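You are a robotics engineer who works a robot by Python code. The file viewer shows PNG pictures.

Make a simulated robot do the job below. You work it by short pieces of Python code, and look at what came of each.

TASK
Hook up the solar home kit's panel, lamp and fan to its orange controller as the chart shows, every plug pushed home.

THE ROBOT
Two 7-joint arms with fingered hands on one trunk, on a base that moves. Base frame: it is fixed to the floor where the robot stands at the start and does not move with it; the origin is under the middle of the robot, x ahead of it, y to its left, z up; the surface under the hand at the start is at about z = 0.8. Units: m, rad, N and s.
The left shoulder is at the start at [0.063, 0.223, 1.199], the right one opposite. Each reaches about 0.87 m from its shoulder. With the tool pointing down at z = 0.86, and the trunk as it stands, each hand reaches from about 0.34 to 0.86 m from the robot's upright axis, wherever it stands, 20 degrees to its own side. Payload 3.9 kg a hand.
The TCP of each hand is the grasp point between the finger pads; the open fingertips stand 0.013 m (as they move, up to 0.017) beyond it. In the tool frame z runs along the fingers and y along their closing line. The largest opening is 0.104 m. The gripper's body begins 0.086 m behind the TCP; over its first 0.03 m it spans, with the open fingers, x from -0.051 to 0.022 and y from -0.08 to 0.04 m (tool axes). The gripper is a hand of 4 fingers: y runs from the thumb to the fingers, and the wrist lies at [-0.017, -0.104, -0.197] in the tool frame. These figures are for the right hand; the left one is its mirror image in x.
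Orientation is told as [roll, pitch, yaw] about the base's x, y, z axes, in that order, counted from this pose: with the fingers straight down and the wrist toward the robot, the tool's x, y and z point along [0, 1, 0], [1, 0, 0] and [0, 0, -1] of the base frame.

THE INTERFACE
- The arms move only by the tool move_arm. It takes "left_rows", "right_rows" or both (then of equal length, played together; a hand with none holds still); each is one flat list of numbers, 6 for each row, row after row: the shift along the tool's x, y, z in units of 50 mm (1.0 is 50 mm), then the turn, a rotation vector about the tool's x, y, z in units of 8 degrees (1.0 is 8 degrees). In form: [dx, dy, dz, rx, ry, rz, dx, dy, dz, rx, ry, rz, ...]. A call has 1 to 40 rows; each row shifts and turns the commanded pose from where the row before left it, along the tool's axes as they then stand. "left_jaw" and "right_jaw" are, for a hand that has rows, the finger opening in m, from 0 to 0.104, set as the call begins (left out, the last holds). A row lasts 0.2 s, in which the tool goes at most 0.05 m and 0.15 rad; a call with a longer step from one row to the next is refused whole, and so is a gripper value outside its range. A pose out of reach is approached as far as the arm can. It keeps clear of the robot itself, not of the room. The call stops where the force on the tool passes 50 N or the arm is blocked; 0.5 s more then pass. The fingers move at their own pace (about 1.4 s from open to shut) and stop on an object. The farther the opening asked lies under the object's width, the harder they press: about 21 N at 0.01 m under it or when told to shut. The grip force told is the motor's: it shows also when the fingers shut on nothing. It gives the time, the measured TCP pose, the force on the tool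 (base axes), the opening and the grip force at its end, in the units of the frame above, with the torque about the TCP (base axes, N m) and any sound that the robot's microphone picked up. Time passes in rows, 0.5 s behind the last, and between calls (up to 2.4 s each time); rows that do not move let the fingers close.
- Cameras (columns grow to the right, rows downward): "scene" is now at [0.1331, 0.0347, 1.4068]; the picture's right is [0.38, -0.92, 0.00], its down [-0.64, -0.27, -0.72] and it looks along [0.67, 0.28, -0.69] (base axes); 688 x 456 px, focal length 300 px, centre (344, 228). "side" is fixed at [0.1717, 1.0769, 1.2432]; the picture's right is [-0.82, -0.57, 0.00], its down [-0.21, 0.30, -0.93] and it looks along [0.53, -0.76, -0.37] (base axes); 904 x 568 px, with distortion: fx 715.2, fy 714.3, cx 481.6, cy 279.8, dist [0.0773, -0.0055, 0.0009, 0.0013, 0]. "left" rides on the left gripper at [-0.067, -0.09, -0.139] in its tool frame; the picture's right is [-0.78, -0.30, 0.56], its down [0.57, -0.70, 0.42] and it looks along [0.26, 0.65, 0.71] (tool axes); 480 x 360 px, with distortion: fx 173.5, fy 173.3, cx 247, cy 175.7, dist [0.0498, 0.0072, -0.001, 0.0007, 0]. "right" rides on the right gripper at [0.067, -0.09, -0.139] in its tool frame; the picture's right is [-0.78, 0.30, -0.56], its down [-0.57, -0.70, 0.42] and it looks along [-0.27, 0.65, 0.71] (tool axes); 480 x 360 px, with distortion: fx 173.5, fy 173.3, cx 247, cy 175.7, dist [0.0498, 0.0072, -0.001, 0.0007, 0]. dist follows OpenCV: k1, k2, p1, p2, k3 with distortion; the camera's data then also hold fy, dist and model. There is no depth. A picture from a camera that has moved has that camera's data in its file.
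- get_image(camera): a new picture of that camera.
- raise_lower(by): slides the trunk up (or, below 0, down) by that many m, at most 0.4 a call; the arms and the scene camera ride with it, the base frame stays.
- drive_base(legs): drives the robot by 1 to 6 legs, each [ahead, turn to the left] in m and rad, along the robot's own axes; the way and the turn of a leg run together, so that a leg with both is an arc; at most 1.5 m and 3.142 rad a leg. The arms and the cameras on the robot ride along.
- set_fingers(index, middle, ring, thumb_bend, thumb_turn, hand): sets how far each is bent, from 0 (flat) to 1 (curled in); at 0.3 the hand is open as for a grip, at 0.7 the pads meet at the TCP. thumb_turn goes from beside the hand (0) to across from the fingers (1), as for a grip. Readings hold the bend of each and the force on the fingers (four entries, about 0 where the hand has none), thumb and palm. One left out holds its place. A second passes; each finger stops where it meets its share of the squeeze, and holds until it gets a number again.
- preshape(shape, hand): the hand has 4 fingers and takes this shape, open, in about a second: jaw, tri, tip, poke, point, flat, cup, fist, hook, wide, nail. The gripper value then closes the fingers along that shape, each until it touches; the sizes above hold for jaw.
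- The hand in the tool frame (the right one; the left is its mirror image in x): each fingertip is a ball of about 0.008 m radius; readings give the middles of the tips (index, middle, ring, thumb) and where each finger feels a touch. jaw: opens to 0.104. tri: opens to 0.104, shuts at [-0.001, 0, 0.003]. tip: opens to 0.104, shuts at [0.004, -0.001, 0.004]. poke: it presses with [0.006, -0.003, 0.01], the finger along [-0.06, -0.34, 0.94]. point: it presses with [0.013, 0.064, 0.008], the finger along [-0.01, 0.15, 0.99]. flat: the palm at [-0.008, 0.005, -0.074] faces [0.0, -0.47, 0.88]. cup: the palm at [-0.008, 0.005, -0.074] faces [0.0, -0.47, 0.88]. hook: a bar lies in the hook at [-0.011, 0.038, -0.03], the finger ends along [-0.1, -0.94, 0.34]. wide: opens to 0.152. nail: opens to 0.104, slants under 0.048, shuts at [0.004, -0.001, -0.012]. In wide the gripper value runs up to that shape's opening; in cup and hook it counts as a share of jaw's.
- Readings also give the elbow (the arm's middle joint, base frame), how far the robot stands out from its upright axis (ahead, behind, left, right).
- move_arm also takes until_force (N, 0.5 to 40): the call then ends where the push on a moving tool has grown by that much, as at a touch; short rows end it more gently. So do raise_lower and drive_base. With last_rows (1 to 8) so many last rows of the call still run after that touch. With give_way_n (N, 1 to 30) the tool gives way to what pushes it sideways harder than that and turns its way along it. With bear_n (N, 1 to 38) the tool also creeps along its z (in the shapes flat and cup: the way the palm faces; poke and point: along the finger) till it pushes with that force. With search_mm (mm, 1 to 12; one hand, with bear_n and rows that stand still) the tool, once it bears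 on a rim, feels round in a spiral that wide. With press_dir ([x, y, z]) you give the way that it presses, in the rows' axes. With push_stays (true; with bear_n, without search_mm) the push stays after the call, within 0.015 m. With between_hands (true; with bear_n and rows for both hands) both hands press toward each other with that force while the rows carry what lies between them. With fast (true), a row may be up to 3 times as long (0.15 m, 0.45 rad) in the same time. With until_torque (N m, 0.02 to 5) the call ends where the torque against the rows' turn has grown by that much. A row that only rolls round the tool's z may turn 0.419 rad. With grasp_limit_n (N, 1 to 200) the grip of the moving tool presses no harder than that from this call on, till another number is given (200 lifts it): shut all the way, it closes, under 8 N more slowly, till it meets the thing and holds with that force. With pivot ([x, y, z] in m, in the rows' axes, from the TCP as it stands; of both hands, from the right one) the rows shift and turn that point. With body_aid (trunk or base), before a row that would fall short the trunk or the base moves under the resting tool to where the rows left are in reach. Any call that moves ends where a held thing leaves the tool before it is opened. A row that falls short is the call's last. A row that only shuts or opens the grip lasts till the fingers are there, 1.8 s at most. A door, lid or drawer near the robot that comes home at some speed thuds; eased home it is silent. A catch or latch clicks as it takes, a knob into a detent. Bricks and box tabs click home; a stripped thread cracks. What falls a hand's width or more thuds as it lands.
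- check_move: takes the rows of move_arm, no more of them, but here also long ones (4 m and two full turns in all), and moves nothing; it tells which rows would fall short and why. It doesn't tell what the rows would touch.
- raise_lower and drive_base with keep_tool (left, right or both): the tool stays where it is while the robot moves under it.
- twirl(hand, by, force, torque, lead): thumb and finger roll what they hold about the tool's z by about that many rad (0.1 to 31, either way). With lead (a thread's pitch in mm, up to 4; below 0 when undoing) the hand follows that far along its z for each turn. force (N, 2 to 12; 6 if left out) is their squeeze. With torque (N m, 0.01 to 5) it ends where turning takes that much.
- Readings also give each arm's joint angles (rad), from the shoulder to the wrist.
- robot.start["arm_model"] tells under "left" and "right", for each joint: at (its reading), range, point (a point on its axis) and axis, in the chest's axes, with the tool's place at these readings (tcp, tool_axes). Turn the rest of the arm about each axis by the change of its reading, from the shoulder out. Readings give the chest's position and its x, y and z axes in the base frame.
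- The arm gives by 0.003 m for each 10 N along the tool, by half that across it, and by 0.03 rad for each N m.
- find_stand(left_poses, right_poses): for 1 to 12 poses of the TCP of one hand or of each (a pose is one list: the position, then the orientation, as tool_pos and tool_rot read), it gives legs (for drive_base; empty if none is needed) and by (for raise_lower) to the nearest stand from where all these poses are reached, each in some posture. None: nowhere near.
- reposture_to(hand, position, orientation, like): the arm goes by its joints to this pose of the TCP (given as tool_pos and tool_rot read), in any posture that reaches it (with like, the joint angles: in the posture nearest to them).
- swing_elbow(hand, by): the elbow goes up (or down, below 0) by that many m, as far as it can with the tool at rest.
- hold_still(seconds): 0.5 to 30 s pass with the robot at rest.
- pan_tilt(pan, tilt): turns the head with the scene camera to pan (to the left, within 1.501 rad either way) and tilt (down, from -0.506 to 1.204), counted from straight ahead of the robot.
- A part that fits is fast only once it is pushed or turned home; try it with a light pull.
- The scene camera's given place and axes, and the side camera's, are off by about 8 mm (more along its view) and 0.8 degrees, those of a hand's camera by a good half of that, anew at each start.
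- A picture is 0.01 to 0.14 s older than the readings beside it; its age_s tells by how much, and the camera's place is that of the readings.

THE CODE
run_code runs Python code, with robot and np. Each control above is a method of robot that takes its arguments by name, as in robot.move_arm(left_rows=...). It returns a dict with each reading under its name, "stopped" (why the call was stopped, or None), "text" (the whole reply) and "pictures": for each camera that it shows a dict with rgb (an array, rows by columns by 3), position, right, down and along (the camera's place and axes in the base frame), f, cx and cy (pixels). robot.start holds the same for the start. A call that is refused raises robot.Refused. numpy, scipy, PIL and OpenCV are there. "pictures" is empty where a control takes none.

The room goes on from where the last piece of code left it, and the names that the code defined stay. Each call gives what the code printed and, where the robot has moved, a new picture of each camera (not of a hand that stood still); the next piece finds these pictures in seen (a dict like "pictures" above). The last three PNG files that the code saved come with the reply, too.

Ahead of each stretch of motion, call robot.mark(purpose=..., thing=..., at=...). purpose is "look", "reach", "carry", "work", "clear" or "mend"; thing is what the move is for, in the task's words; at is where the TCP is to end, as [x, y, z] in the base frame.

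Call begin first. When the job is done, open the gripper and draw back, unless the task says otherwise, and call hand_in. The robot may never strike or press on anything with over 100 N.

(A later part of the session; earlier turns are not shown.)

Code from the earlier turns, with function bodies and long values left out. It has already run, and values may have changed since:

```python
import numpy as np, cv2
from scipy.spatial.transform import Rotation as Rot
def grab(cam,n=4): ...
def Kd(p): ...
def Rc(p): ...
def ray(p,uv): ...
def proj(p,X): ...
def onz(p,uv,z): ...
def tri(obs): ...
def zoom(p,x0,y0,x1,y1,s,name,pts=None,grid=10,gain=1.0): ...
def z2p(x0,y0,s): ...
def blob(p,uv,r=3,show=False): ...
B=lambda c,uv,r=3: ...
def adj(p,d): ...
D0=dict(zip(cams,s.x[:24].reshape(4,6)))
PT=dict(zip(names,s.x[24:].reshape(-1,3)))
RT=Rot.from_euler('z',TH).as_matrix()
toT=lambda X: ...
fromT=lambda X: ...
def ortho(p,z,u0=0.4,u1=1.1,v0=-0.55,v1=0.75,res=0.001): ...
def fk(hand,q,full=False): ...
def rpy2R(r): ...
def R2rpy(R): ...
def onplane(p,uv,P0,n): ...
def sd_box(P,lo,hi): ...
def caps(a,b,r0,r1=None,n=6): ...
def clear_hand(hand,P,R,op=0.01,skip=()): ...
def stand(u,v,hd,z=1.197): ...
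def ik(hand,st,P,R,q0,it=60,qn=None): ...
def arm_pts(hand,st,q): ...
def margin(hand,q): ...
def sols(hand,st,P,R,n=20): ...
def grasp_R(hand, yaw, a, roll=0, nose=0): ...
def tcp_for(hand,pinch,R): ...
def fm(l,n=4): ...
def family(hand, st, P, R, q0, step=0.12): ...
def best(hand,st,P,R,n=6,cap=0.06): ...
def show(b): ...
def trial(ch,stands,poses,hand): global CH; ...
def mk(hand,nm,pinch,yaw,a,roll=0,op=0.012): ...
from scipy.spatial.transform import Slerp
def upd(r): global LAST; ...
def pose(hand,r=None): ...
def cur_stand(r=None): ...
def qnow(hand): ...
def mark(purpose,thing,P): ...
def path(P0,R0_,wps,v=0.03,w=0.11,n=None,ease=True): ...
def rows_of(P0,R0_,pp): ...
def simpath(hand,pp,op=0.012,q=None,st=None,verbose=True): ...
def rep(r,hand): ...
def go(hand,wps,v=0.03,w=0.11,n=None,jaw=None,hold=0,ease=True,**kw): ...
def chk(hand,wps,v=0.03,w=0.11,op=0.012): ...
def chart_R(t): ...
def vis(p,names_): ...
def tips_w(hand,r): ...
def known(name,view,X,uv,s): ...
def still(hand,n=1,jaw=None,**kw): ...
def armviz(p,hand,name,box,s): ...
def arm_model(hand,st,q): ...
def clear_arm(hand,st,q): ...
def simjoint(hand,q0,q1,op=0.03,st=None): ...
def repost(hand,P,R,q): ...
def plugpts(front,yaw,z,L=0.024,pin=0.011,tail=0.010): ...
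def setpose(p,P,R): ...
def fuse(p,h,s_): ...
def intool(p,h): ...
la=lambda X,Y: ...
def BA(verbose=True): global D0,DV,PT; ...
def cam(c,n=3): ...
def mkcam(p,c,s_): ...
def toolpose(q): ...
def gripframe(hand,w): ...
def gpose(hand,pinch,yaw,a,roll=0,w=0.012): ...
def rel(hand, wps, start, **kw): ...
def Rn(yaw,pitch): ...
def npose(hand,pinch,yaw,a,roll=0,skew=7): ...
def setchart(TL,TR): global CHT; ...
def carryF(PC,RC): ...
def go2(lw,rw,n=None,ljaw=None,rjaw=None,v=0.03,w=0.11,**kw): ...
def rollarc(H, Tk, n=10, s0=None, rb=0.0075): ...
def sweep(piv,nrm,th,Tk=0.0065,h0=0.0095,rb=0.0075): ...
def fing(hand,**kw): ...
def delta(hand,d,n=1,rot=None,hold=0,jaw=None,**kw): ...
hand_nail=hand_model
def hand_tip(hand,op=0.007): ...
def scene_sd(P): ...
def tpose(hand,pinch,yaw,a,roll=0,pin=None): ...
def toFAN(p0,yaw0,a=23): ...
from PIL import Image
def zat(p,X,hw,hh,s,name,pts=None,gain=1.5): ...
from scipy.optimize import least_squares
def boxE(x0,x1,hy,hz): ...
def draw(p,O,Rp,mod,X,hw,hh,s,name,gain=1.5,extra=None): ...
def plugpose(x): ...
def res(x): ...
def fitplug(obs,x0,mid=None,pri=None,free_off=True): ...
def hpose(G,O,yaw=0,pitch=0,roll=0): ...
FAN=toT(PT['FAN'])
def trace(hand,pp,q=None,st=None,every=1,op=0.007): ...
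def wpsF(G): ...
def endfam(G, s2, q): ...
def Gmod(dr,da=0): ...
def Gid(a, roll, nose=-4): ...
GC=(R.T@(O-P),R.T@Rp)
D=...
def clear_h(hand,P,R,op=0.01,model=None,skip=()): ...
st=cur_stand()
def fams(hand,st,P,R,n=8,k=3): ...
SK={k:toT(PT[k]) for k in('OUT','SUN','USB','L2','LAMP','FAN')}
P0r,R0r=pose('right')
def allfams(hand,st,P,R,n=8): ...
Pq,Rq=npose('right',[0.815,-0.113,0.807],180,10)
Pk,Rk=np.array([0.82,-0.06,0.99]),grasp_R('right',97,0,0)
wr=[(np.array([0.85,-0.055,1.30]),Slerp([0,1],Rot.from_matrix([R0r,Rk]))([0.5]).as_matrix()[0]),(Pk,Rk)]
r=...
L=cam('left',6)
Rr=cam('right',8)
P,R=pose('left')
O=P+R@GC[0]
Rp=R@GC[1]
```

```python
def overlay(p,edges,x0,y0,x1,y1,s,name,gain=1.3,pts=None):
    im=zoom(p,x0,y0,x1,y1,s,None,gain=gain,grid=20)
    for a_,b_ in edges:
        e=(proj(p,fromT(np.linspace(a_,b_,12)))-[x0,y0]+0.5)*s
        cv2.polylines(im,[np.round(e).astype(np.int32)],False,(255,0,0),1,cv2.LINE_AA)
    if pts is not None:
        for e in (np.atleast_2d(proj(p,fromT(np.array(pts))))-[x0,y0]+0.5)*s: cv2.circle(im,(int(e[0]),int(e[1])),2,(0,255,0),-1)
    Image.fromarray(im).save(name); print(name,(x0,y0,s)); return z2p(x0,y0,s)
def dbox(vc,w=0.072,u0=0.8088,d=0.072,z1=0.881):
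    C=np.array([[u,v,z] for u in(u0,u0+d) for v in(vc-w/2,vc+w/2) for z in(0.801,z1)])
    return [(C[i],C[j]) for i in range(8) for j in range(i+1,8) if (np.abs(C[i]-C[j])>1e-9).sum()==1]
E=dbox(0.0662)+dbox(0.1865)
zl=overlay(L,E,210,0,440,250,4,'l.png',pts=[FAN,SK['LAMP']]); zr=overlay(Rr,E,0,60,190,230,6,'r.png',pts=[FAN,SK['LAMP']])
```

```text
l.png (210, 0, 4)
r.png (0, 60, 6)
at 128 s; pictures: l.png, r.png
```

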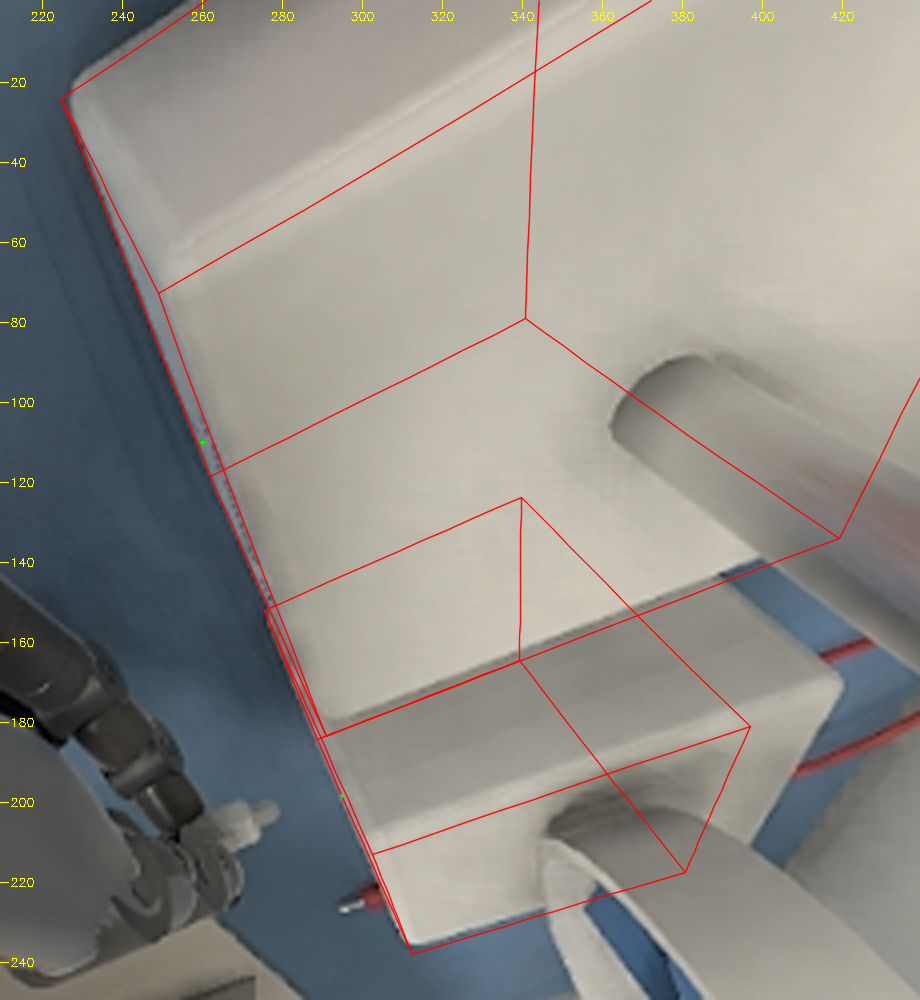

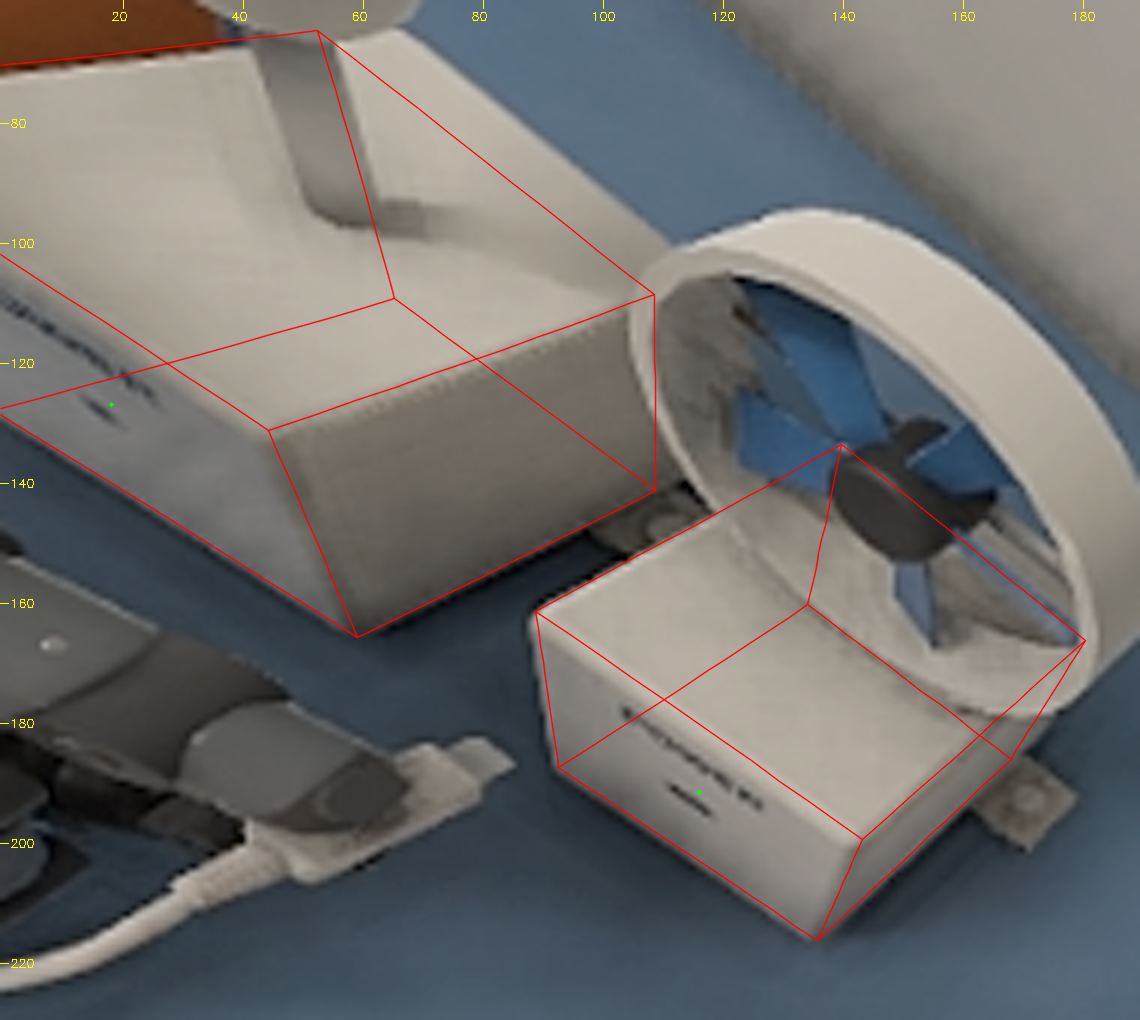

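```python
from scipy.ndimage import map_coordinates
def adj(p,x):
    q=dict(p); Rm=Rot.from_rotvec(RT@np.radians(x[3:6])).as_matrix()
    q['position']=p['position']+RT@np.array(x[:3])/1000
    for k in('right','down','along'): q[k]=Rm@p[k]
    return q
def sil(p,A,B,out,r,n=8):
    # silhouette points of a rounded edge (axis A-B), on the side 'out'
    c=toT(p['position']); X=np.linspace(A,B,n); t=(B-A)/np.linalg.norm(B-A)
    N=np.cross(X-c,t); N/=np.linalg.norm(N,axis=1)[:,None]; N*=np.sign(N@out)[:,None]
    uv=proj(p,fromT(X+r*N)); nn=proj(p,fromT(X+(r+0.001)*N))-uv
    tt=proj(p,fromT(X+r*N+0.001*t))-uv; tt/=np.linalg.norm(tt,axis=1)[:,None]
    nn-=tt*(nn*tt).sum(1)[:,None]; return uv,nn/np.linalg.norm(nn,axis=1)[:,None]
def edge_of(b,kind,s0,s1):
    u0,u1,v0,v1,z0,z1,r=b; lo=np.array([u0,v0,z0])+r; hi=np.array([u1,v1,z1])-r
    A=np.zeros(3);B=np.zeros(3);out=np.zeros(3)
    for i,c in enumerate(kind):
        if c=='-': A[i]=B[i]=lo[i]; out[i]=-1
        elif c=='+': A[i]=B[i]=hi[i]; out[i]=1
        else: A[i]=s0;B[i]=s1
    return A,B,out,r
def snap(p,uv,nn,w=6):
    g=p['rgb'].astype(float); s=np.arange(-w,w+0.01,0.1); o=[]
    for a_,n_ in zip(uv,nn):
        tt=np.array([-n_[1],n_[0]]); pr=0
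        for k in(-1,0,1):
            X=a_+k*tt+s[:,None]*n_; pr=pr+map_coordinates(g[...,0],[X[:,1],X[:,0]],order=3,mode='nearest')
        d=-np.gradient(pr); i=int(np.argmax(d)); o.append(a_+s[i]*n_)
    return np.array(o)
def boxes(y):
    hf,hl,z0,z1,r,du=y/1000
    return {'fan':(0.8087+du,0.9,0.0662-hf,0.0662+hf,z0,z1,r),'lamp':(0.8088+du,0.9,0.1865-hl,0.1865+hl,z0,z1,r)}
y0=np.array([36,36,801,880.5,3,0.])
EL=[('fan','*-+',0.815,0.835),('lamp','*-+',0.815,0.855),('lamp','*+-',0.816,0.832),('lamp','-*-',0.16,0.21),('fan','-*-',0.04,0.09)]
ER=[('fan','-*-',0.04,0.095),('fan','*--',0.817,0.845),('fan','-+*',0.815,0.87),('fan','*++',0.817,0.84),('lamp','-*-',0.16,0.19),('lamp','*--',0.817,0.845),('lamp','*++',0.845,0.865)]
Dk=D0 if 'rgb' in D0 else None
ED=[('lamp','--*',0.81,0.84),('lamp','-*-',0.16,0.21),('lamp','*+-',0.815,0.825),('fan','--*',0.81,0.87),('fan','-*-',0.04,0.095),('fan','*-+',0.812,0.825)]
def measure(p,EE,y,w=6): return [snap(p,*sil(p,*edge_of(boxes(y)[b],k,s0,s1)),w=w) for b,k,s0,s1 in EE]
def eres(p,EE,M,y):
    o=[]
    for (b,k,s0,s1),m in zip(EE,M):
        uv,nn=sil(p,*edge_of(boxes(y)[b],k,s0,s1)); o.append(((m-uv)*nn).sum(1))
    return o
ML=measure(L,EL,y0); MR=measure(Rr,ER,y0,4); MD=measure(Dk,ED,y0,3)
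for p,EE,M in((L,EL,ML),(Rr,ER,MR),(Dk,ED,MD)):
    for e,o in zip(EE,eres(p,EE,M,y0)): print(e,np.round(o,1))
    print()
slotR=np.array([114.5,192.9]); print(blob(Rr,slotR,5), proj(Rr,PT['LAMP']), blob(Rr,(16.3,127.8),3))
```

```text
Traceback (most recent call last):
  File "code110", line 45, in <module>
    ML=measure(L,EL,y0); MR=measure(Rr,ER,y0,4); MD=measure(Dk,ED,y0,3)
                                                    ~~~~~~~^^^^^^^^^^^^
  File "code110", line 39, in measure
    def measure(p,EE,y,w=6): return [snap(p,*sil(p,*edge_of(boxes(y)[b],k,s0,s1)),w=w) for b,k,s0,s1 in EE]
                                             ~~~^^^^^^^^^^^^^^^^^^^^^^^^^^^^^^^^^
  File "code110", line 10, in sil
    c=toT(p['position']); X=np.linspace(A,B,n); t=(B-A)/np.linalg.norm(B-A)
          ~^^^^^^^^^^^^
TypeError: 'NoneType' object is not subscriptable
at 128 s; pictures: none, as the robot has not moved
```

```python
print(type(D0), D0.keys() if hasattr(D0,'keys') else '')
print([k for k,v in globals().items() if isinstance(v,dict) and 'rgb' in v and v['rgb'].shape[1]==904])
```

```text
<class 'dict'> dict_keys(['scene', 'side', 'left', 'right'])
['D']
at 128 s; pictures: none, as the robot has not moved
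```

```python
Dk=dict(D); Dk['rgb']=D0['side']['rgb']
MD=measure(Dk,ED,y0,3)
for p,EE,M in((L,EL,ML),(Rr,ER,MR),(Dk,ED,MD)):
    for e,o in zip(EE,eres(p,EE,M,y0)): print(e,np.round(o,1))
    print()
slotR=np.array([114.5,192.9]); print(blob(Rr,slotR,5), proj(Rr,PT['LAMP']), blob(Rr,(16.3,127.8),3))
```

```text
Traceback (most recent call last):
  File "code112", line 2, in <module>
    Dk=dict(D); Dk['rgb']=D0['side']['rgb']
                          ~~~~~~~~~~^^^^^^^
IndexError: only integers, slices (`:`), ellipsis (`...`), numpy.newaxis (`None`) and integer or boolean arrays are valid indices
at 128 s; pictures: none, as the robot has not moved
```

```python
print(D0['side'].shape)
Dk=dict(D); Dk['rgb']=D0['side'] if D0['side'].ndim==3 else robot.start['pictures']['side']['rgb']
MD=measure(Dk,ED,y0,3)
for p,EE,M in((L,EL,ML),(Rr,ER,MR),(Dk,ED,MD)):
    for e,o in zip(EE,eres(p,EE,M,y0)): print(e,np.round(o,1))
    print()
slotR=np.array([114.5,192.9]); print(blob(Rr,slotR,5), proj(Rr,PT['LAMP']), blob(Rr,(16.3,127.8),3))
```

```text
(6,)
('fan', '*-+', 0.815, 0.835) [-0.5 -0.2 -0.3 -0.4 -0.5 -0.2 -0.2 -0.3]
('lamp', '*-+', 0.815, 0.855) [-0.   0.1  0.2  0.2  0.3  0.2  0.3  0.2]
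('lamp', '*+-', 0.816, 0.832) [3.6 3.6 3.6 3.6 3.5 3.5 3.6 6. ]
('lamp', '-*-', 0.16, 0.21) [-0.1 -0.1 -0.2 -0.2 -0.3 -0.6 -0.5 -0.6]
('fan', '-*-', 0.04, 0.09) [0.3 0.3 0.1 0.4 0.3 0.  0.3 0.1]

('fan', '-*-', 0.04, 0.095) [1.3 1.2 1.2 1.2 1.2 1.2 1.1 1.2]
('fan', '*--', 0.817, 0.845) [0.8 0.9 0.9 0.8 0.8 0.9 0.8 0.8]
('fan', '-+*', 0.815, 0.87) [1.9 2.3 2.1 2.2 2.3 2.2 2.5 2.4]
('fan', '*++', 0.817, 0.84) [1.  1.  1.  0.9 1.1 1.  0.9 1. ]
('lamp', '-*-', 0.16, 0.19) [1.1 1.2 1.1 1.1 1.3 1.1 1.1 1.1]
('lamp', '*--', 0.817, 0.845) [1.3 1.2 1.4 1.2 1.3 1.3 1.3 1.3]
('lamp', '*++', 0.845, 0.865) [0.3 0.5 0.3 0.2 0.5 0.3 0.1 0.5]

('lamp', '--*', 0.81, 0.84) [-0.3 -0.3 -0.2 -0.1 -0.1  0.   0.   0. ]
('lamp', '-*-', 0.16, 0.21) [-0.5 -0.6 -0.6 -0.6 -0.6 -0.6 -0.7 -0.6]
('lamp', '*+-', 0.815, 0.825) [-0.6 -0.5 -0.5 -0.5 -0.7 -0.7 -0.7 -0.6]
('fan', '--*', 0.81, 0.87) [0.4 0.4 0.4 0.4 0.5 0.3 0.1 0.3]
('fan', '-*-', 0.04, 0.095) [-0.3 -0.3 -0.3 -0.4 -0.4 -0.4 -0.4 -0.5]
('fan', '*-+', 0.812, 0.825) [0.4 0.4 0.4 0.4 0.5 0.6 0.6 0.5]

(np.float64(114.03075928208007), np.float64(193.22207445186004)) [ 18.0483 126.8724] (np.float64(16.225872879272192), np.float64(128.00479468895992))
at 128 s; pictures: none, as the robot has not moved
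```

```python
ML[2]=ML[2].copy(); ML[2][-1]=2*ML[2][-2]-ML[2][-3]
slotR=np.array([114.3,193.05]); lampR=np.array([16.25,127.95])
def resC(z):
    y=z[:6]; pl=adj(L,z[6:12]); pr=adj(Rr,z[12:18])
    o=[np.concatenate(eres(pl,EL,ML,y))/0.7,np.concatenate(eres(pr,ER,MR,y))/0.7,np.concatenate(eres(Dk,ED,MD,y))/1.0,(proj(pr,PT['FAN'])-slotR)/0.25,(proj(pr,PT['LAMP'])-lampR)/0.3,
       z[6:9]/1.5,z[9:12]/0.4,z[12:15]/1.5,z[15:18]/0.4,(y-y0)/np.array([2,2,1.5,2,2,1])]
    return np.concatenate(o)
f=least_squares(resC,np.r_[y0,np.zeros(12)]); z=f.x; print(np.round(z,2),np.sqrt(np.mean(f.fun**2))); print(np.round(np.sqrt(np.diag(np.linalg.inv(f.jac.T@f.jac))),2))
La=adj(L,z[6:12]); Ra=adj(Rr,z[12:18]); YB=z[:6]
for p,EE,M in((La,EL,ML),(Ra,ER,MR),(Dk,ED,MD)): print([round(float(o.mean()),1) for o in eres(p,EE,M,YB)])
print(proj(Ra,PT['FAN'])-slotR,proj(Ra,PT['LAMP'])-lampR)
zr=zat(Ra,O+[-0.01,0,0],32,24,16,'r.png',gain=1.5); zl=zat(La,O,25,20,20,'l.png',gain=1.5)
```

```text
[ 37.33  37.31 802.09 880.69   2.69   0.55   0.02  -0.29   0.91  -0.01  -0.02   0.22   1.26  -0.83   0.55   0.09  -0.22   0.2 ] 0.27296908026321626
[0.4  0.5  0.51 0.5  1.24 0.37 0.83 0.4  0.6  0.17 0.31 0.15 1.08 0.93 0.99 0.19 0.21 0.13]
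[0.0, -0.0, -0.0, -0.0, 0.0]
[-0.1, -0.0, -0.1, 0.0, -0.1, 0.2, 0.0]
[-0.2, 0.1, -0.5, 0.3, 0.3, -0.0]
[ 0.2485 -0.108 ] [0.0164 0.064 ]
r.png z2p (29, 170, 16)
l.png z2p (244, 182, 20)
at 128 s; pictures: r.png, l.png
```

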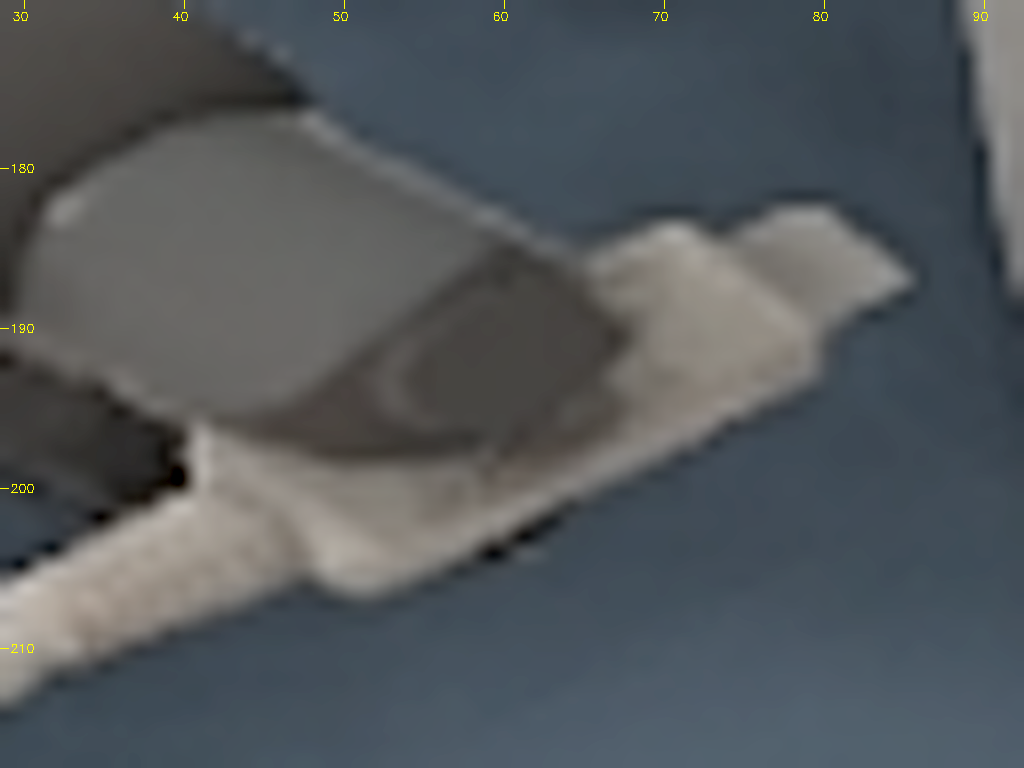

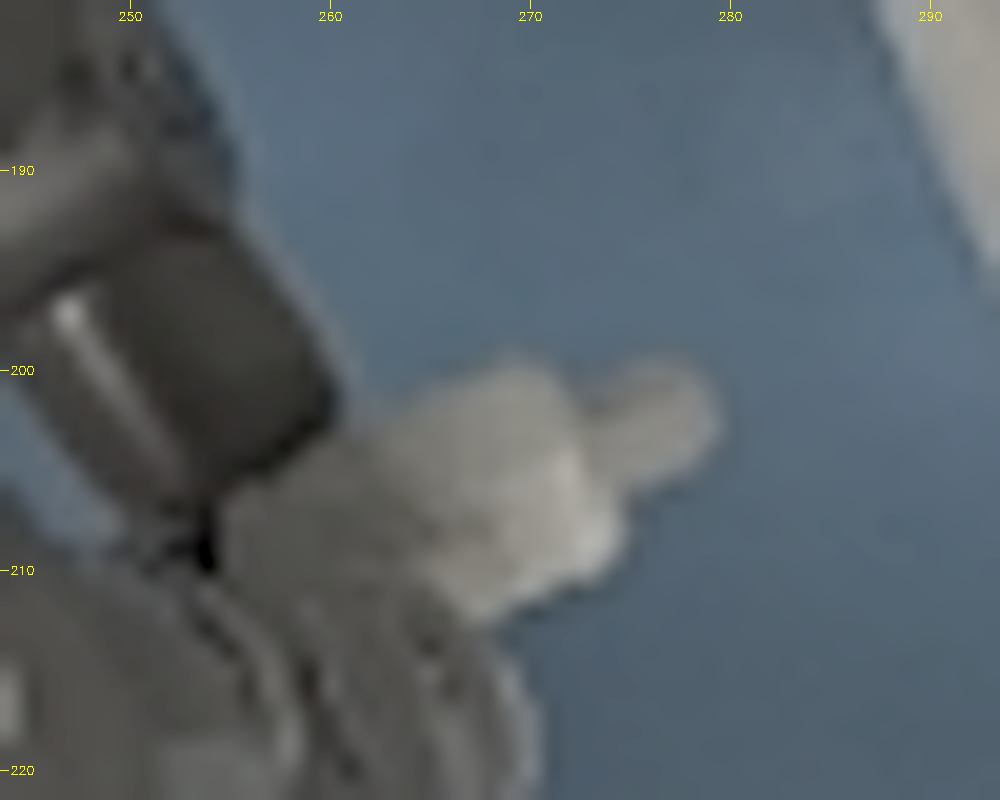

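```python
def silres(p,O,Rp,b,kind,uv):
    # b: (x0,x1,hy,hz,r); signed pixel distance of uv from the rounded edge's silhouette
    x0,x1,hy_,hz_,r_=b; bb=(x0,x1,-hy_,hy_,-hz_,hz_,r_); i=kind.index('*'); s=[(x0,x1),(-hy_,hy_),(-hz_,hz_)][i]
    A,B,out,r_=edge_of(bb,kind,*s); e,nn=sil(p,O+Rp@A,O+Rp@B,Rp@out,r_,2)
    d=e[1]-e[0]; d/=np.linalg.norm(d); n_=np.array([-d[1],d[0]]); n_*=np.sign(n_@nn[0]); return (np.array(uv)-e[0])@n_
def fitsil(ob,x0,dims0,dsd,mk,pri=None):
    def res(z):
        O,Rp=plugpose(z[:6]); B=mk(z[6:]/1000)
        o=[w*silres(p,O,Rp,B[b],k,uv) for p,b,k,uv,w in ob]+list((z[6:]-dims0)/dsd*0.3)
        if pri is not None: o+=list(pri(z[:6]))
        return np.array(o)
    f=least_squares(res,np.r_[x0,dims0]); C=np.linalg.inv(f.jac.T@f.jac)*0.3**2
    print(np.round(f.x,1),'\nsd',np.round(np.sqrt(np.diag(C)),1),'\nres',np.round(f.fun,1)); return f.x
mkC=lambda d:dict(b=(-d[0],0,d[1],d[2],0.0012),m=(-0.003,d[3],0.0012,d[4],0.0005),t=(-0.04,-0.02,d[5],d[5],d[5]-1e-5))
ob=[(Ra,'b','*+-',zr(*u),1) for u in[(400,592),(600,492),(800,388)]]+[(Ra,'b','*-+',zr(*u),1) for u in[(600,257),(650,228)]]+[(Ra,'m','*-+',zr(*u),1) for u in[(745,230),(785,208)]]+[(Ra,'m','*+-',zr(*u),0.7) for u in[(840,322),(895,293)]]+[(Ra,'m','+-*',zr(*u),1) for u in[(845,218),(900,265)]]\
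 +[(Ra,'t','*-+',zr(*u),1) for u in[(50,562),(170,497)]]+[(Ra,'t','*+-',zr(*u),1) for u in[(100,660),(290,585)]]+[(Ra,'b','+-*',zr(712,237),0.7),(Ra,'b','+*-',zr(822,355),0.5),(Ra,'b','-+*',zr(328,588),0.5)]\
 +[(La,'b','*++',zl(*u),1) for u in[(400,402),(480,362)]]+[(La,'b','*--',zl(*u),1) for u in[(490,618),(560,585)]]+[(La,'m','*++',zl(*u),0.4) for u in[(600,380),(640,357)]]+[(La,'m','*--',zl(*u),1) for u in[(640,492),(690,465)]]+[(La,'m','+*+',zl(700,378),0.7),(La,'m','+-*',zl(720,420),0.7),(La,'b','+*+',zl(565,385),0.7),(La,'b','+-*',zl(622,520),0.7)]
def xof(O,Rp):
    e=Rot.from_matrix(Rp).as_euler('ZYX',degrees=True); return np.r_[O*1000,e[0],-e[1],e[2]]
print(xof(O,Rp))
zf=fitsil(ob,xof(O,Rp),np.array([25,3.3,6,7,4.1,2.5]),np.array([1,0.5,0.6,0.6,0.4,0.6]),mkC)
O,Rp=plugpose(zf); d=zf[6:]/1000
PC_=dict(b=(-d[0],0,d[1],d[2]),m=(0,d[3],0.0012,d[4]),t=(-0.037,-d[0],d[5],d[5]))
P,R=pose('left'); print('plug in tool',R.T@(O-P),R.T@Rp)
draw(Ra,O,Rp,PC_,O+[-0.01,0,0],32,24,16,'r.png'); draw(La,O,Rp,PC_,O,25,20,20,'l.png');
```

```text
[784.3291  94.8538 856.7608   0.0231   0.2465 -88.7432]
[786.7  92.7 858.6  -4.6  -6.  -88.5  26.1   3.6   6.5   6.7   4.3   3.5] 
sd [0.2 0.1 0.2 0.6 1.4 3.4 0.5 0.3 0.2 0.3 0.2 0.1] 
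res [ 0.3  0.2  0.  -0.4  0.   0.   0.2 -0.1 -0.2  0.1 -0.1 -0.2  0.4 -0.5  0.4  0.1 -0.2  0.2 -0.1  0.1  0.  -0.1 -0.   0.1  0.2 -0.1 -0.2  0.   0.2  0.1  0.3
  0.2  0.2 -0.2  0.1  0.5]
plug in tool [-0.0232 -0.0009  0.0121] [[-0.9557 -0.0233 -0.2933]
 [-0.0223  0.9997 -0.0067]
 [ 0.2934  0.0002 -0.956 ]]
r.png z2p (33, 169, 16)
l.png z2p (247, 183, 20)
at 128 s; pictures: r.png, l.png
```

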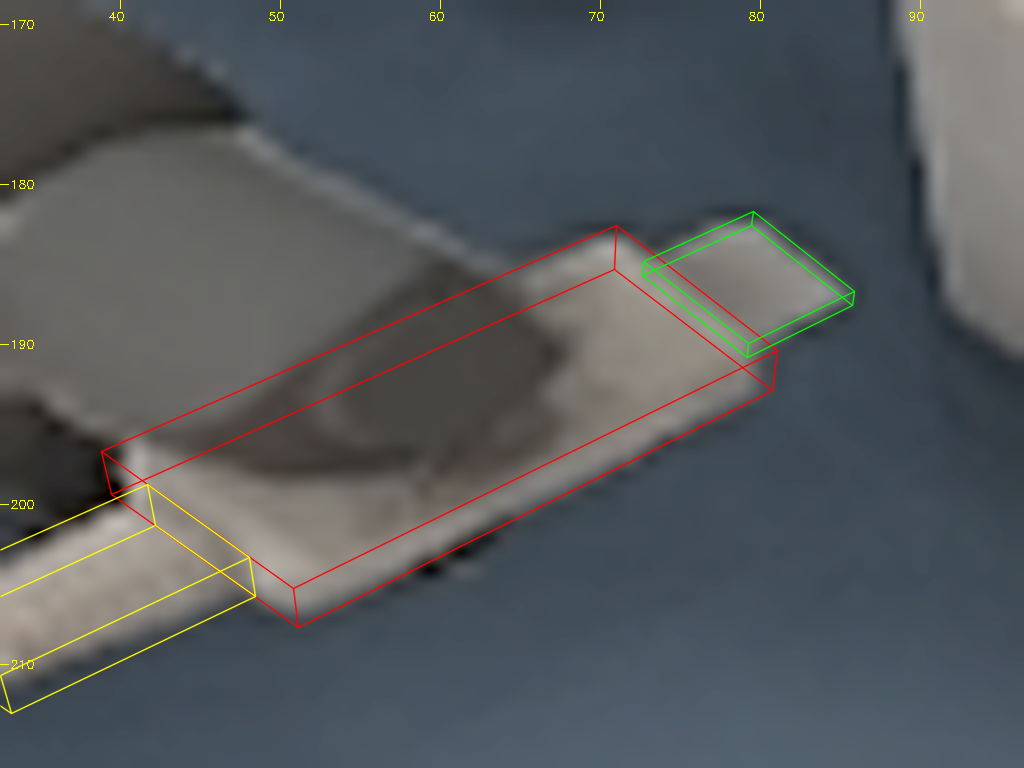

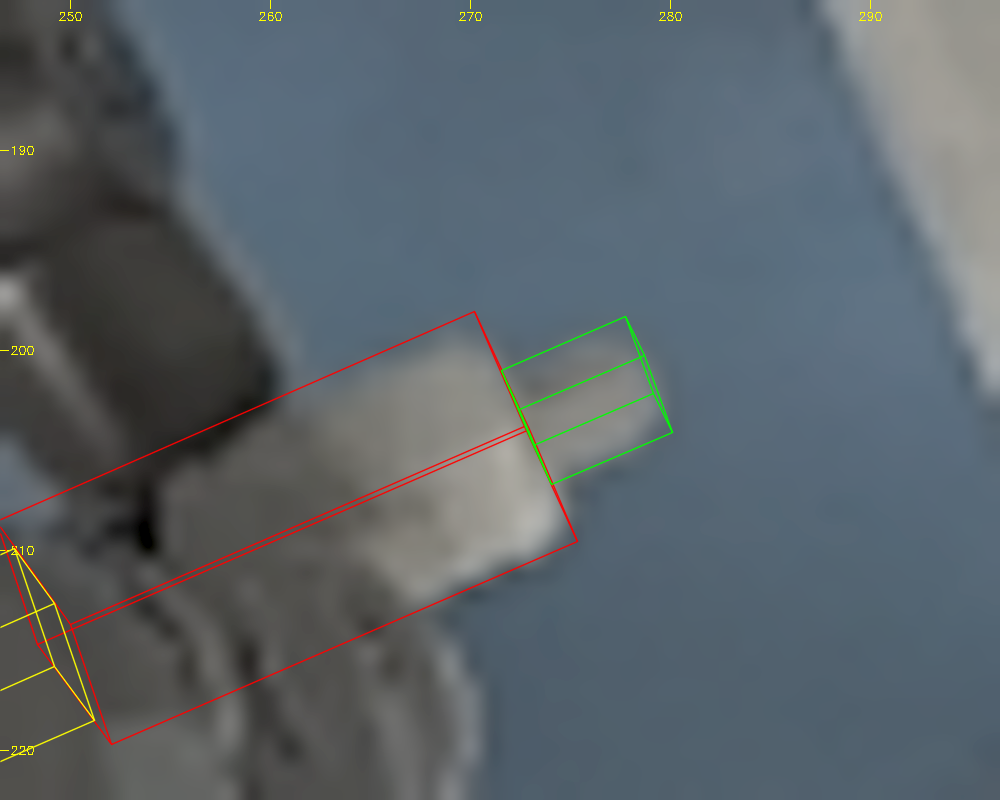

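```python
GC=(R.T@(O-P),R.T@Rp); ZC=zf.copy()
for dx in(-0.0095,0):
    Pq,Rq=hpose(GC,FAN+[dx,0,0],0,0,-89); q,ok=ik('left',st,Pq,Rq,qnow('left'))
    print('  ',fm(clear_hand('left',Pq,Rq,0.004),7),ok,np.round(q,2),clear_arm('left',st,q))
Pq,Rq=hpose(GC,FAN+[-0.0095,0,0],0,0,-89)
mark('carry','white lead, small plug',Pq)
r=go('left',[(Pq,Rq)],n=6,until_force=4)
print(r['left_touch'],r['left_fingertips'])
L=cam('left',6); Rr=cam('right',8); Ra=adj(Rr,z[12:18])
P,R=pose('left'); O=P+R@GC[0]; Rp=R@GC[1]; print(xof(O,Rp))
zr=draw(Ra,O,Rp,PC_,O+[-0.005,0,0],30,22,16,'r.png',extra=[FAN]); zl=draw(L,O,Rp,PC_,O,25,20,20,'l.png',extra=[FAN]);
overlay(L,dbox(0.0662,0.0746)+dbox(0.1865,0.0746),200,0,480,300,3,'l2.png',pts=[FAN,SK['LAMP']])
```

```text
curl/foot 4 curl/table 4 palm/foot 7 index/table 9 palm/table 11 thumb/fan 19 index/fan 19 True [ 0.39  0.66 -0.67  1.37  1.65 -0.83  1.93] (0.0275, 'hous/chart')
   curl/table 4 curl/foot 5 palm/foot 9 index/table 9 thumb/fan 9 index/fan 10 palm/table 11 True [ 0.42  0.64 -0.67  1.33  1.66 -0.85  1.91] (0.0334, 'hous/chart')
t 129.5 stopped None left P [0.7736 0.0703 0.8449] F [ 0.3  1.  -0.1] M [-0.02  0.04  0.02] open 0.0046 grip 5.7 q [0.394, 0.654, -0.67, 1.374, 1.641, -0.838, 1.943] elbow [0.394 0.35  1.094] ff [6.0, 0.1, 0.1, 0.0, 5.8, 0.0]
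   ['left_touch: [[-0.0061, 0.0044, 0.0028], -, -, [-0.0075, -0.0049, 0.0031]]', "left joints allow a turn about the tool's z of: [0.873, -0.698]"]
[[-0.0061, 0.0044, 0.0028], None, None, [-0.0075, -0.0049, 0.0031]] [[-0.0081, 0.01, 0.0026], [0.0115, -0.0036, -0.0456], [0.0297, -0.0062, -0.0543], [-0.0065, -0.0109, 0.0041]]
[799.3859  65.7022 845.0661   0.2261  -0.185  -88.99  ]
r.png z2p (78, 177, 16)
l.png z2p (244, 181, 20)
l2.png (200, 0, 3)
at 129 s; pictures: scene, left, side, r.png, l.png, l2.png
```

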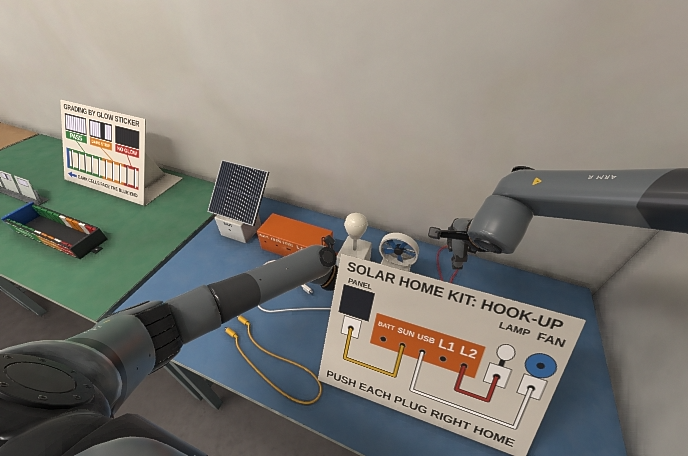

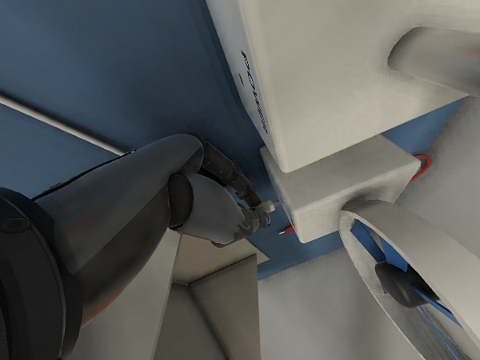

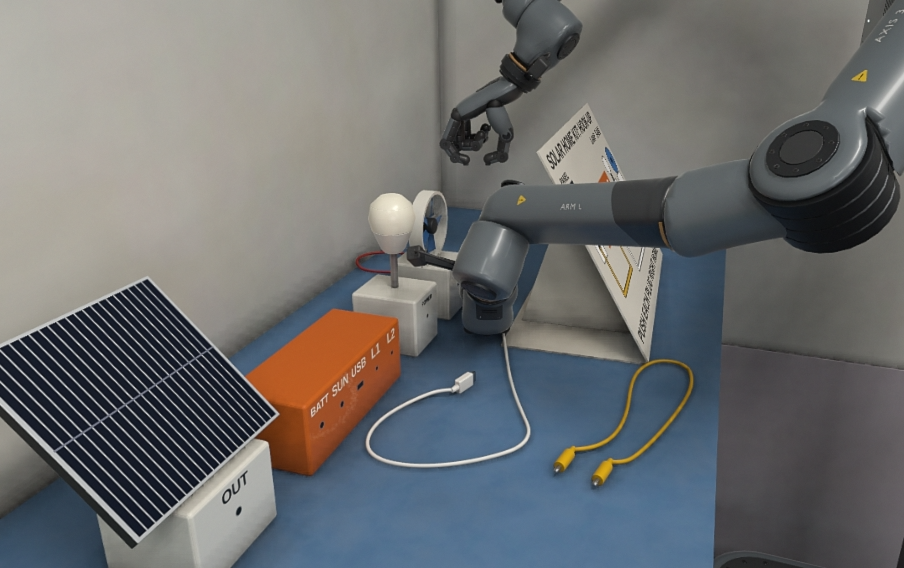

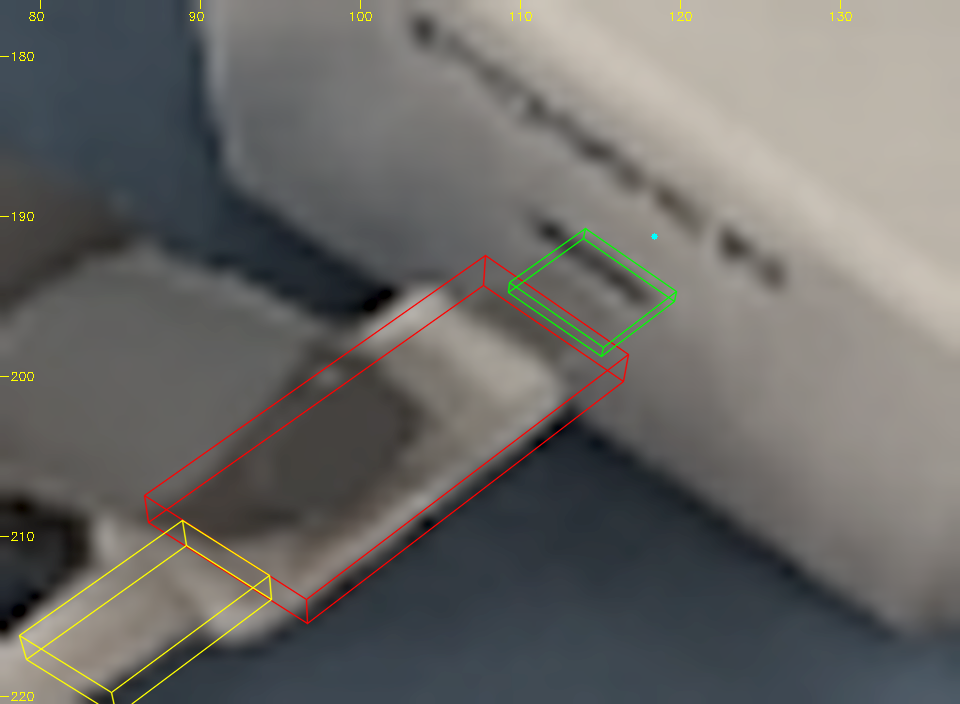

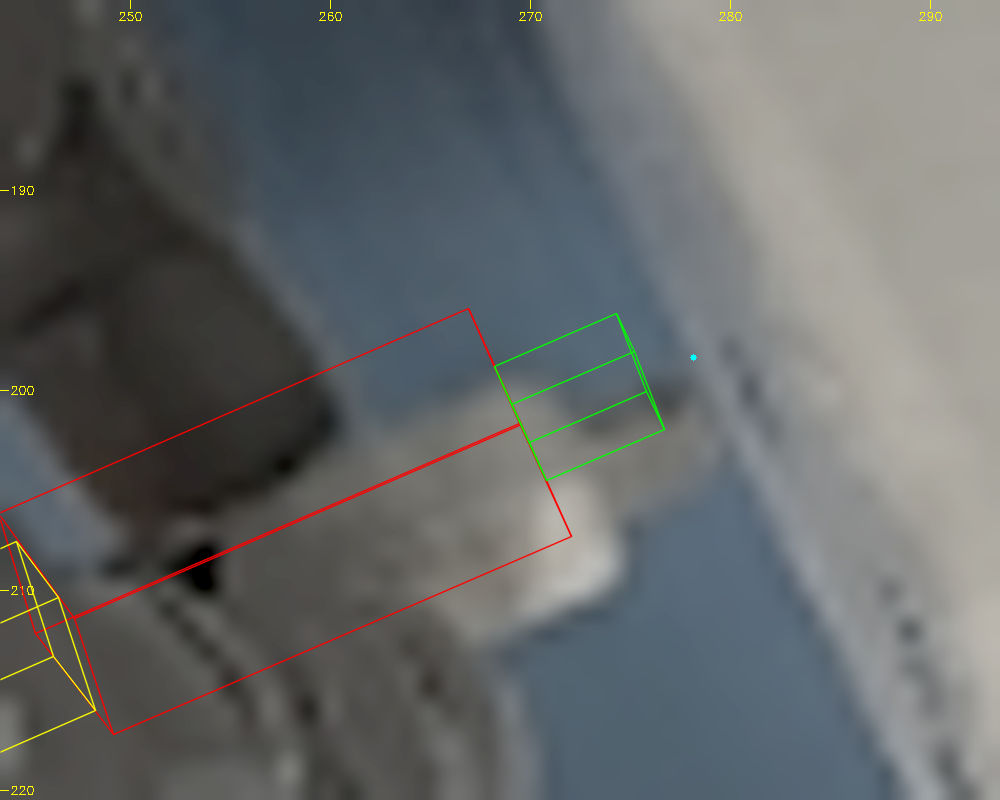

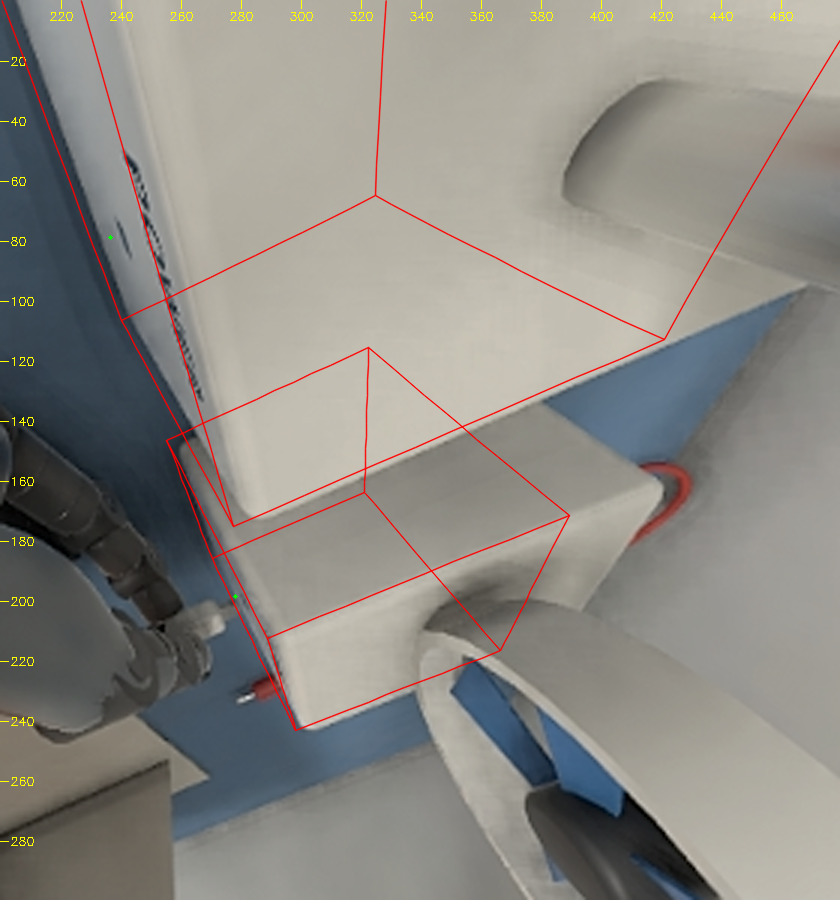

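```python
Rold=dict(Ra)  # placeholder
def refit_cam(p,pts,EE=None,M=None,y=None,sp=2.0,sr=0.5):
    def res(x):
        q=adj(p,x); o=[(proj(q,fromT(np.array(X)))-np.array(uv))/s for X,uv,s in pts]+[x[:3]/sp,x[3:]/sr]
        if EE: o.append(np.concatenate(eres(q,EE,M,y))/0.7)
        return np.concatenate(o)
    f=least_squares(res,np.zeros(6)); print('cam adj',np.round(f.x,2),'rms',round(float(np.sqrt(np.mean(f.fun**2))),2)); return adj(p,f.x)
Ra=refit_cam(Rr,[(FAN,slotR,0.2),(SK['LAMP'],lampR,0.3)],ER,MR,YB)
zr=draw(Ra,O,Rp,PC_,O+[-0.005,0,0],26,20,19,'r.png',extra=[FAN]); zat(Ra,O+[-0.005,0,0],26,20,19,'r0.png',gain=1.3)
zl=zat(L,O+[0.008,0,0],14,11,36,'l.png',gain=1.3)
```

```text
cam adj [ 4.19 -1.57 -0.52  0.09 -0.5  -0.07] rms 0.4
r.png z2p (78, 181, 19)
r0.png z2p (78, 181, 19)
l.png z2p (262, 187, 36)
at 129 s; pictures: r.png, r0.png, l.png
```

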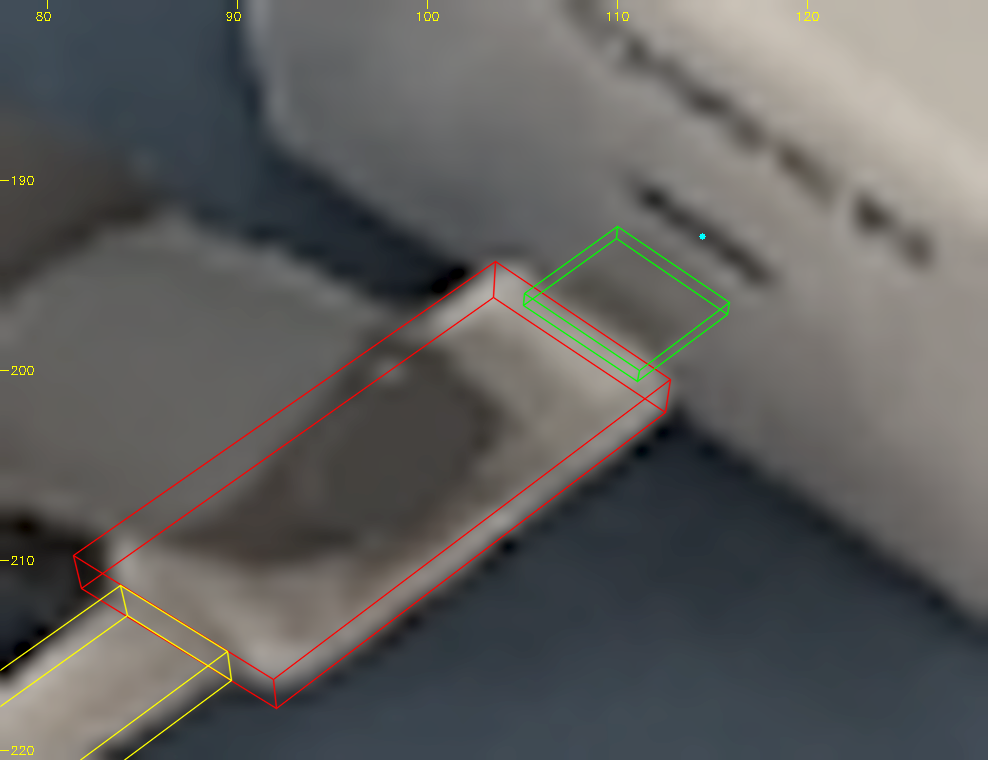

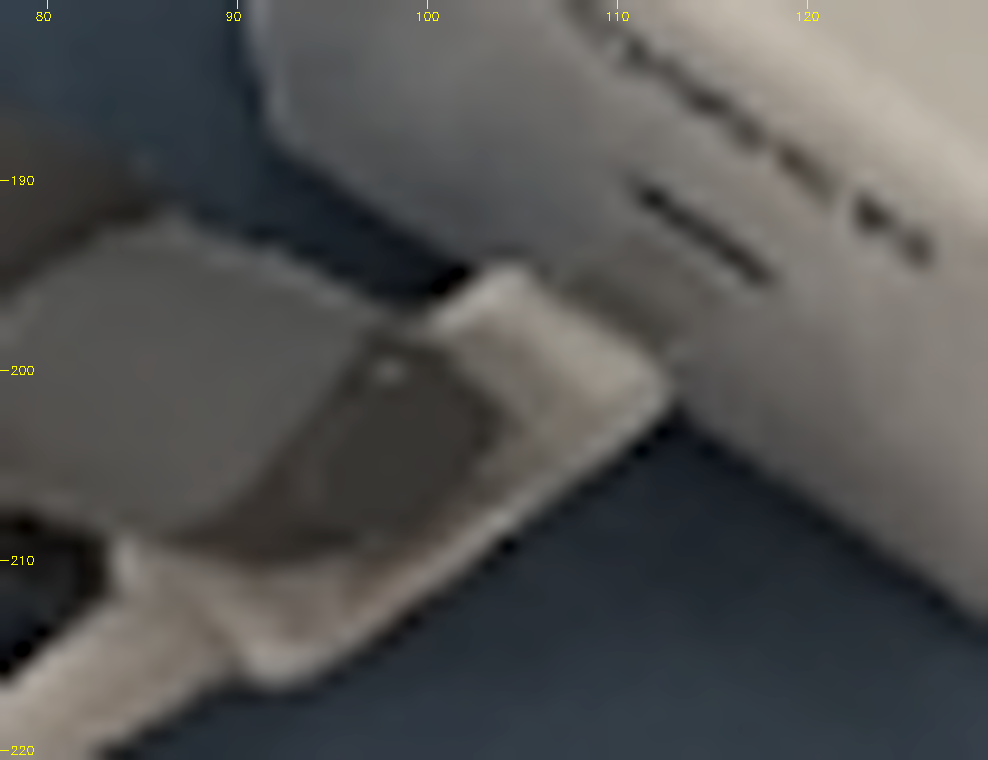

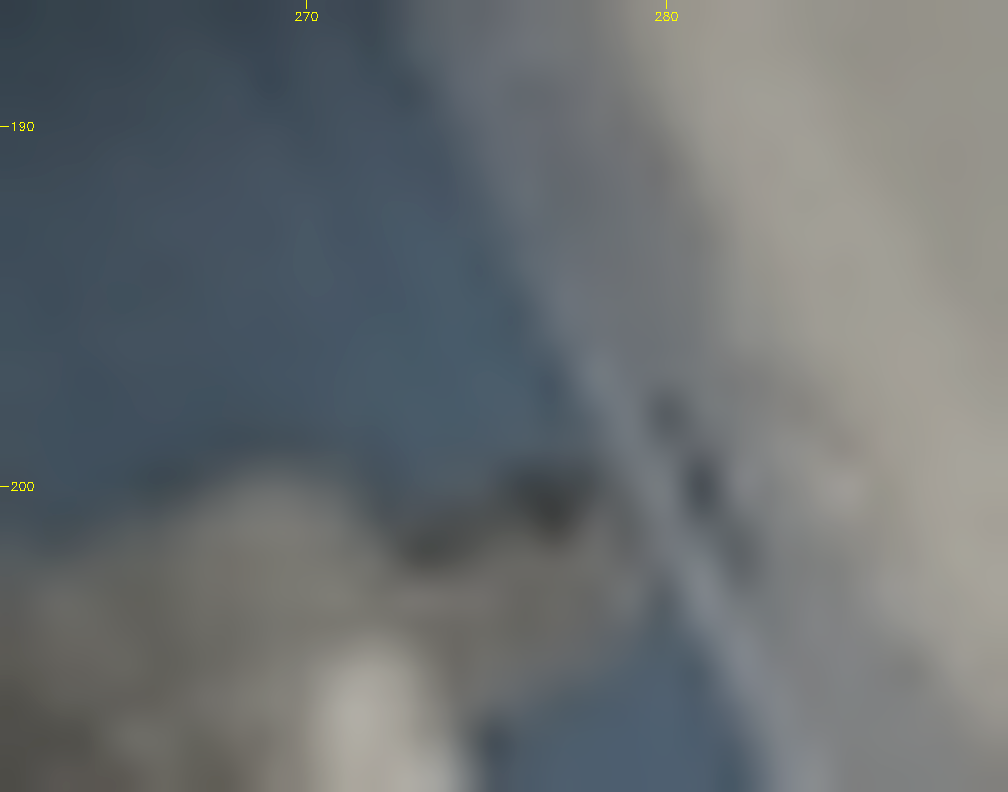

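```python
Pstand=pose('left')[0].copy()
mark('work','white lead, small plug into FAN',Pstand+[0.0105,0,0])
r=delta('left',[0.0115,0,0],n=8,until_force=6)
print(pose('left')[0]-Pstand, r['left_touch'], r['text'].split('\n')[0])
L=cam('left',6); Rr=cam('right',8); Ra['rgb']=Rr['rgb']
zat(Ra,O+[-0.001,0,0],26,20,19,'r.png',gain=1.3); zl=zat(L,O+[0.008,0,0],20,16,25,'l.png',gain=1.3)
```

```text
t 131.6 stopped stopped in row 8 (left hand): the force on the tool changed by as much as was asked; the commanded pose now lies on the row's line, as far along as the tool got left P [0.7802 0.0713 0.8458] F [0.6 0.3 0.3] M [0.   0.   0.04] open 0.0038 grip 5.7 q [0.414, 0.639, -0.665, 1.337, 1.648, -0.848, 1.927] elbow [0.399 0.344 1.094] ff [5.0, 0.0, 0.1, 0.1, 5.0, 0.1]
   ['left_touch: [[-0.0071, 0.0049, 0.0026], -, -, [-0.007, -0.0026, 0.0028]]', "left joints allow a turn about the tool's z of: [0.873, -0.698]"]
[0.0066 0.0009 0.0009] [[-0.0071, 0.0049, 0.0026], None, None, [-0.007, -0.0026, 0.0028]] time_s: 131.6
r.png z2p (81, 178, 19)
l.png z2p (250, 185, 25)
at 132 s; pictures: scene, left, side, r.png, l.png
```

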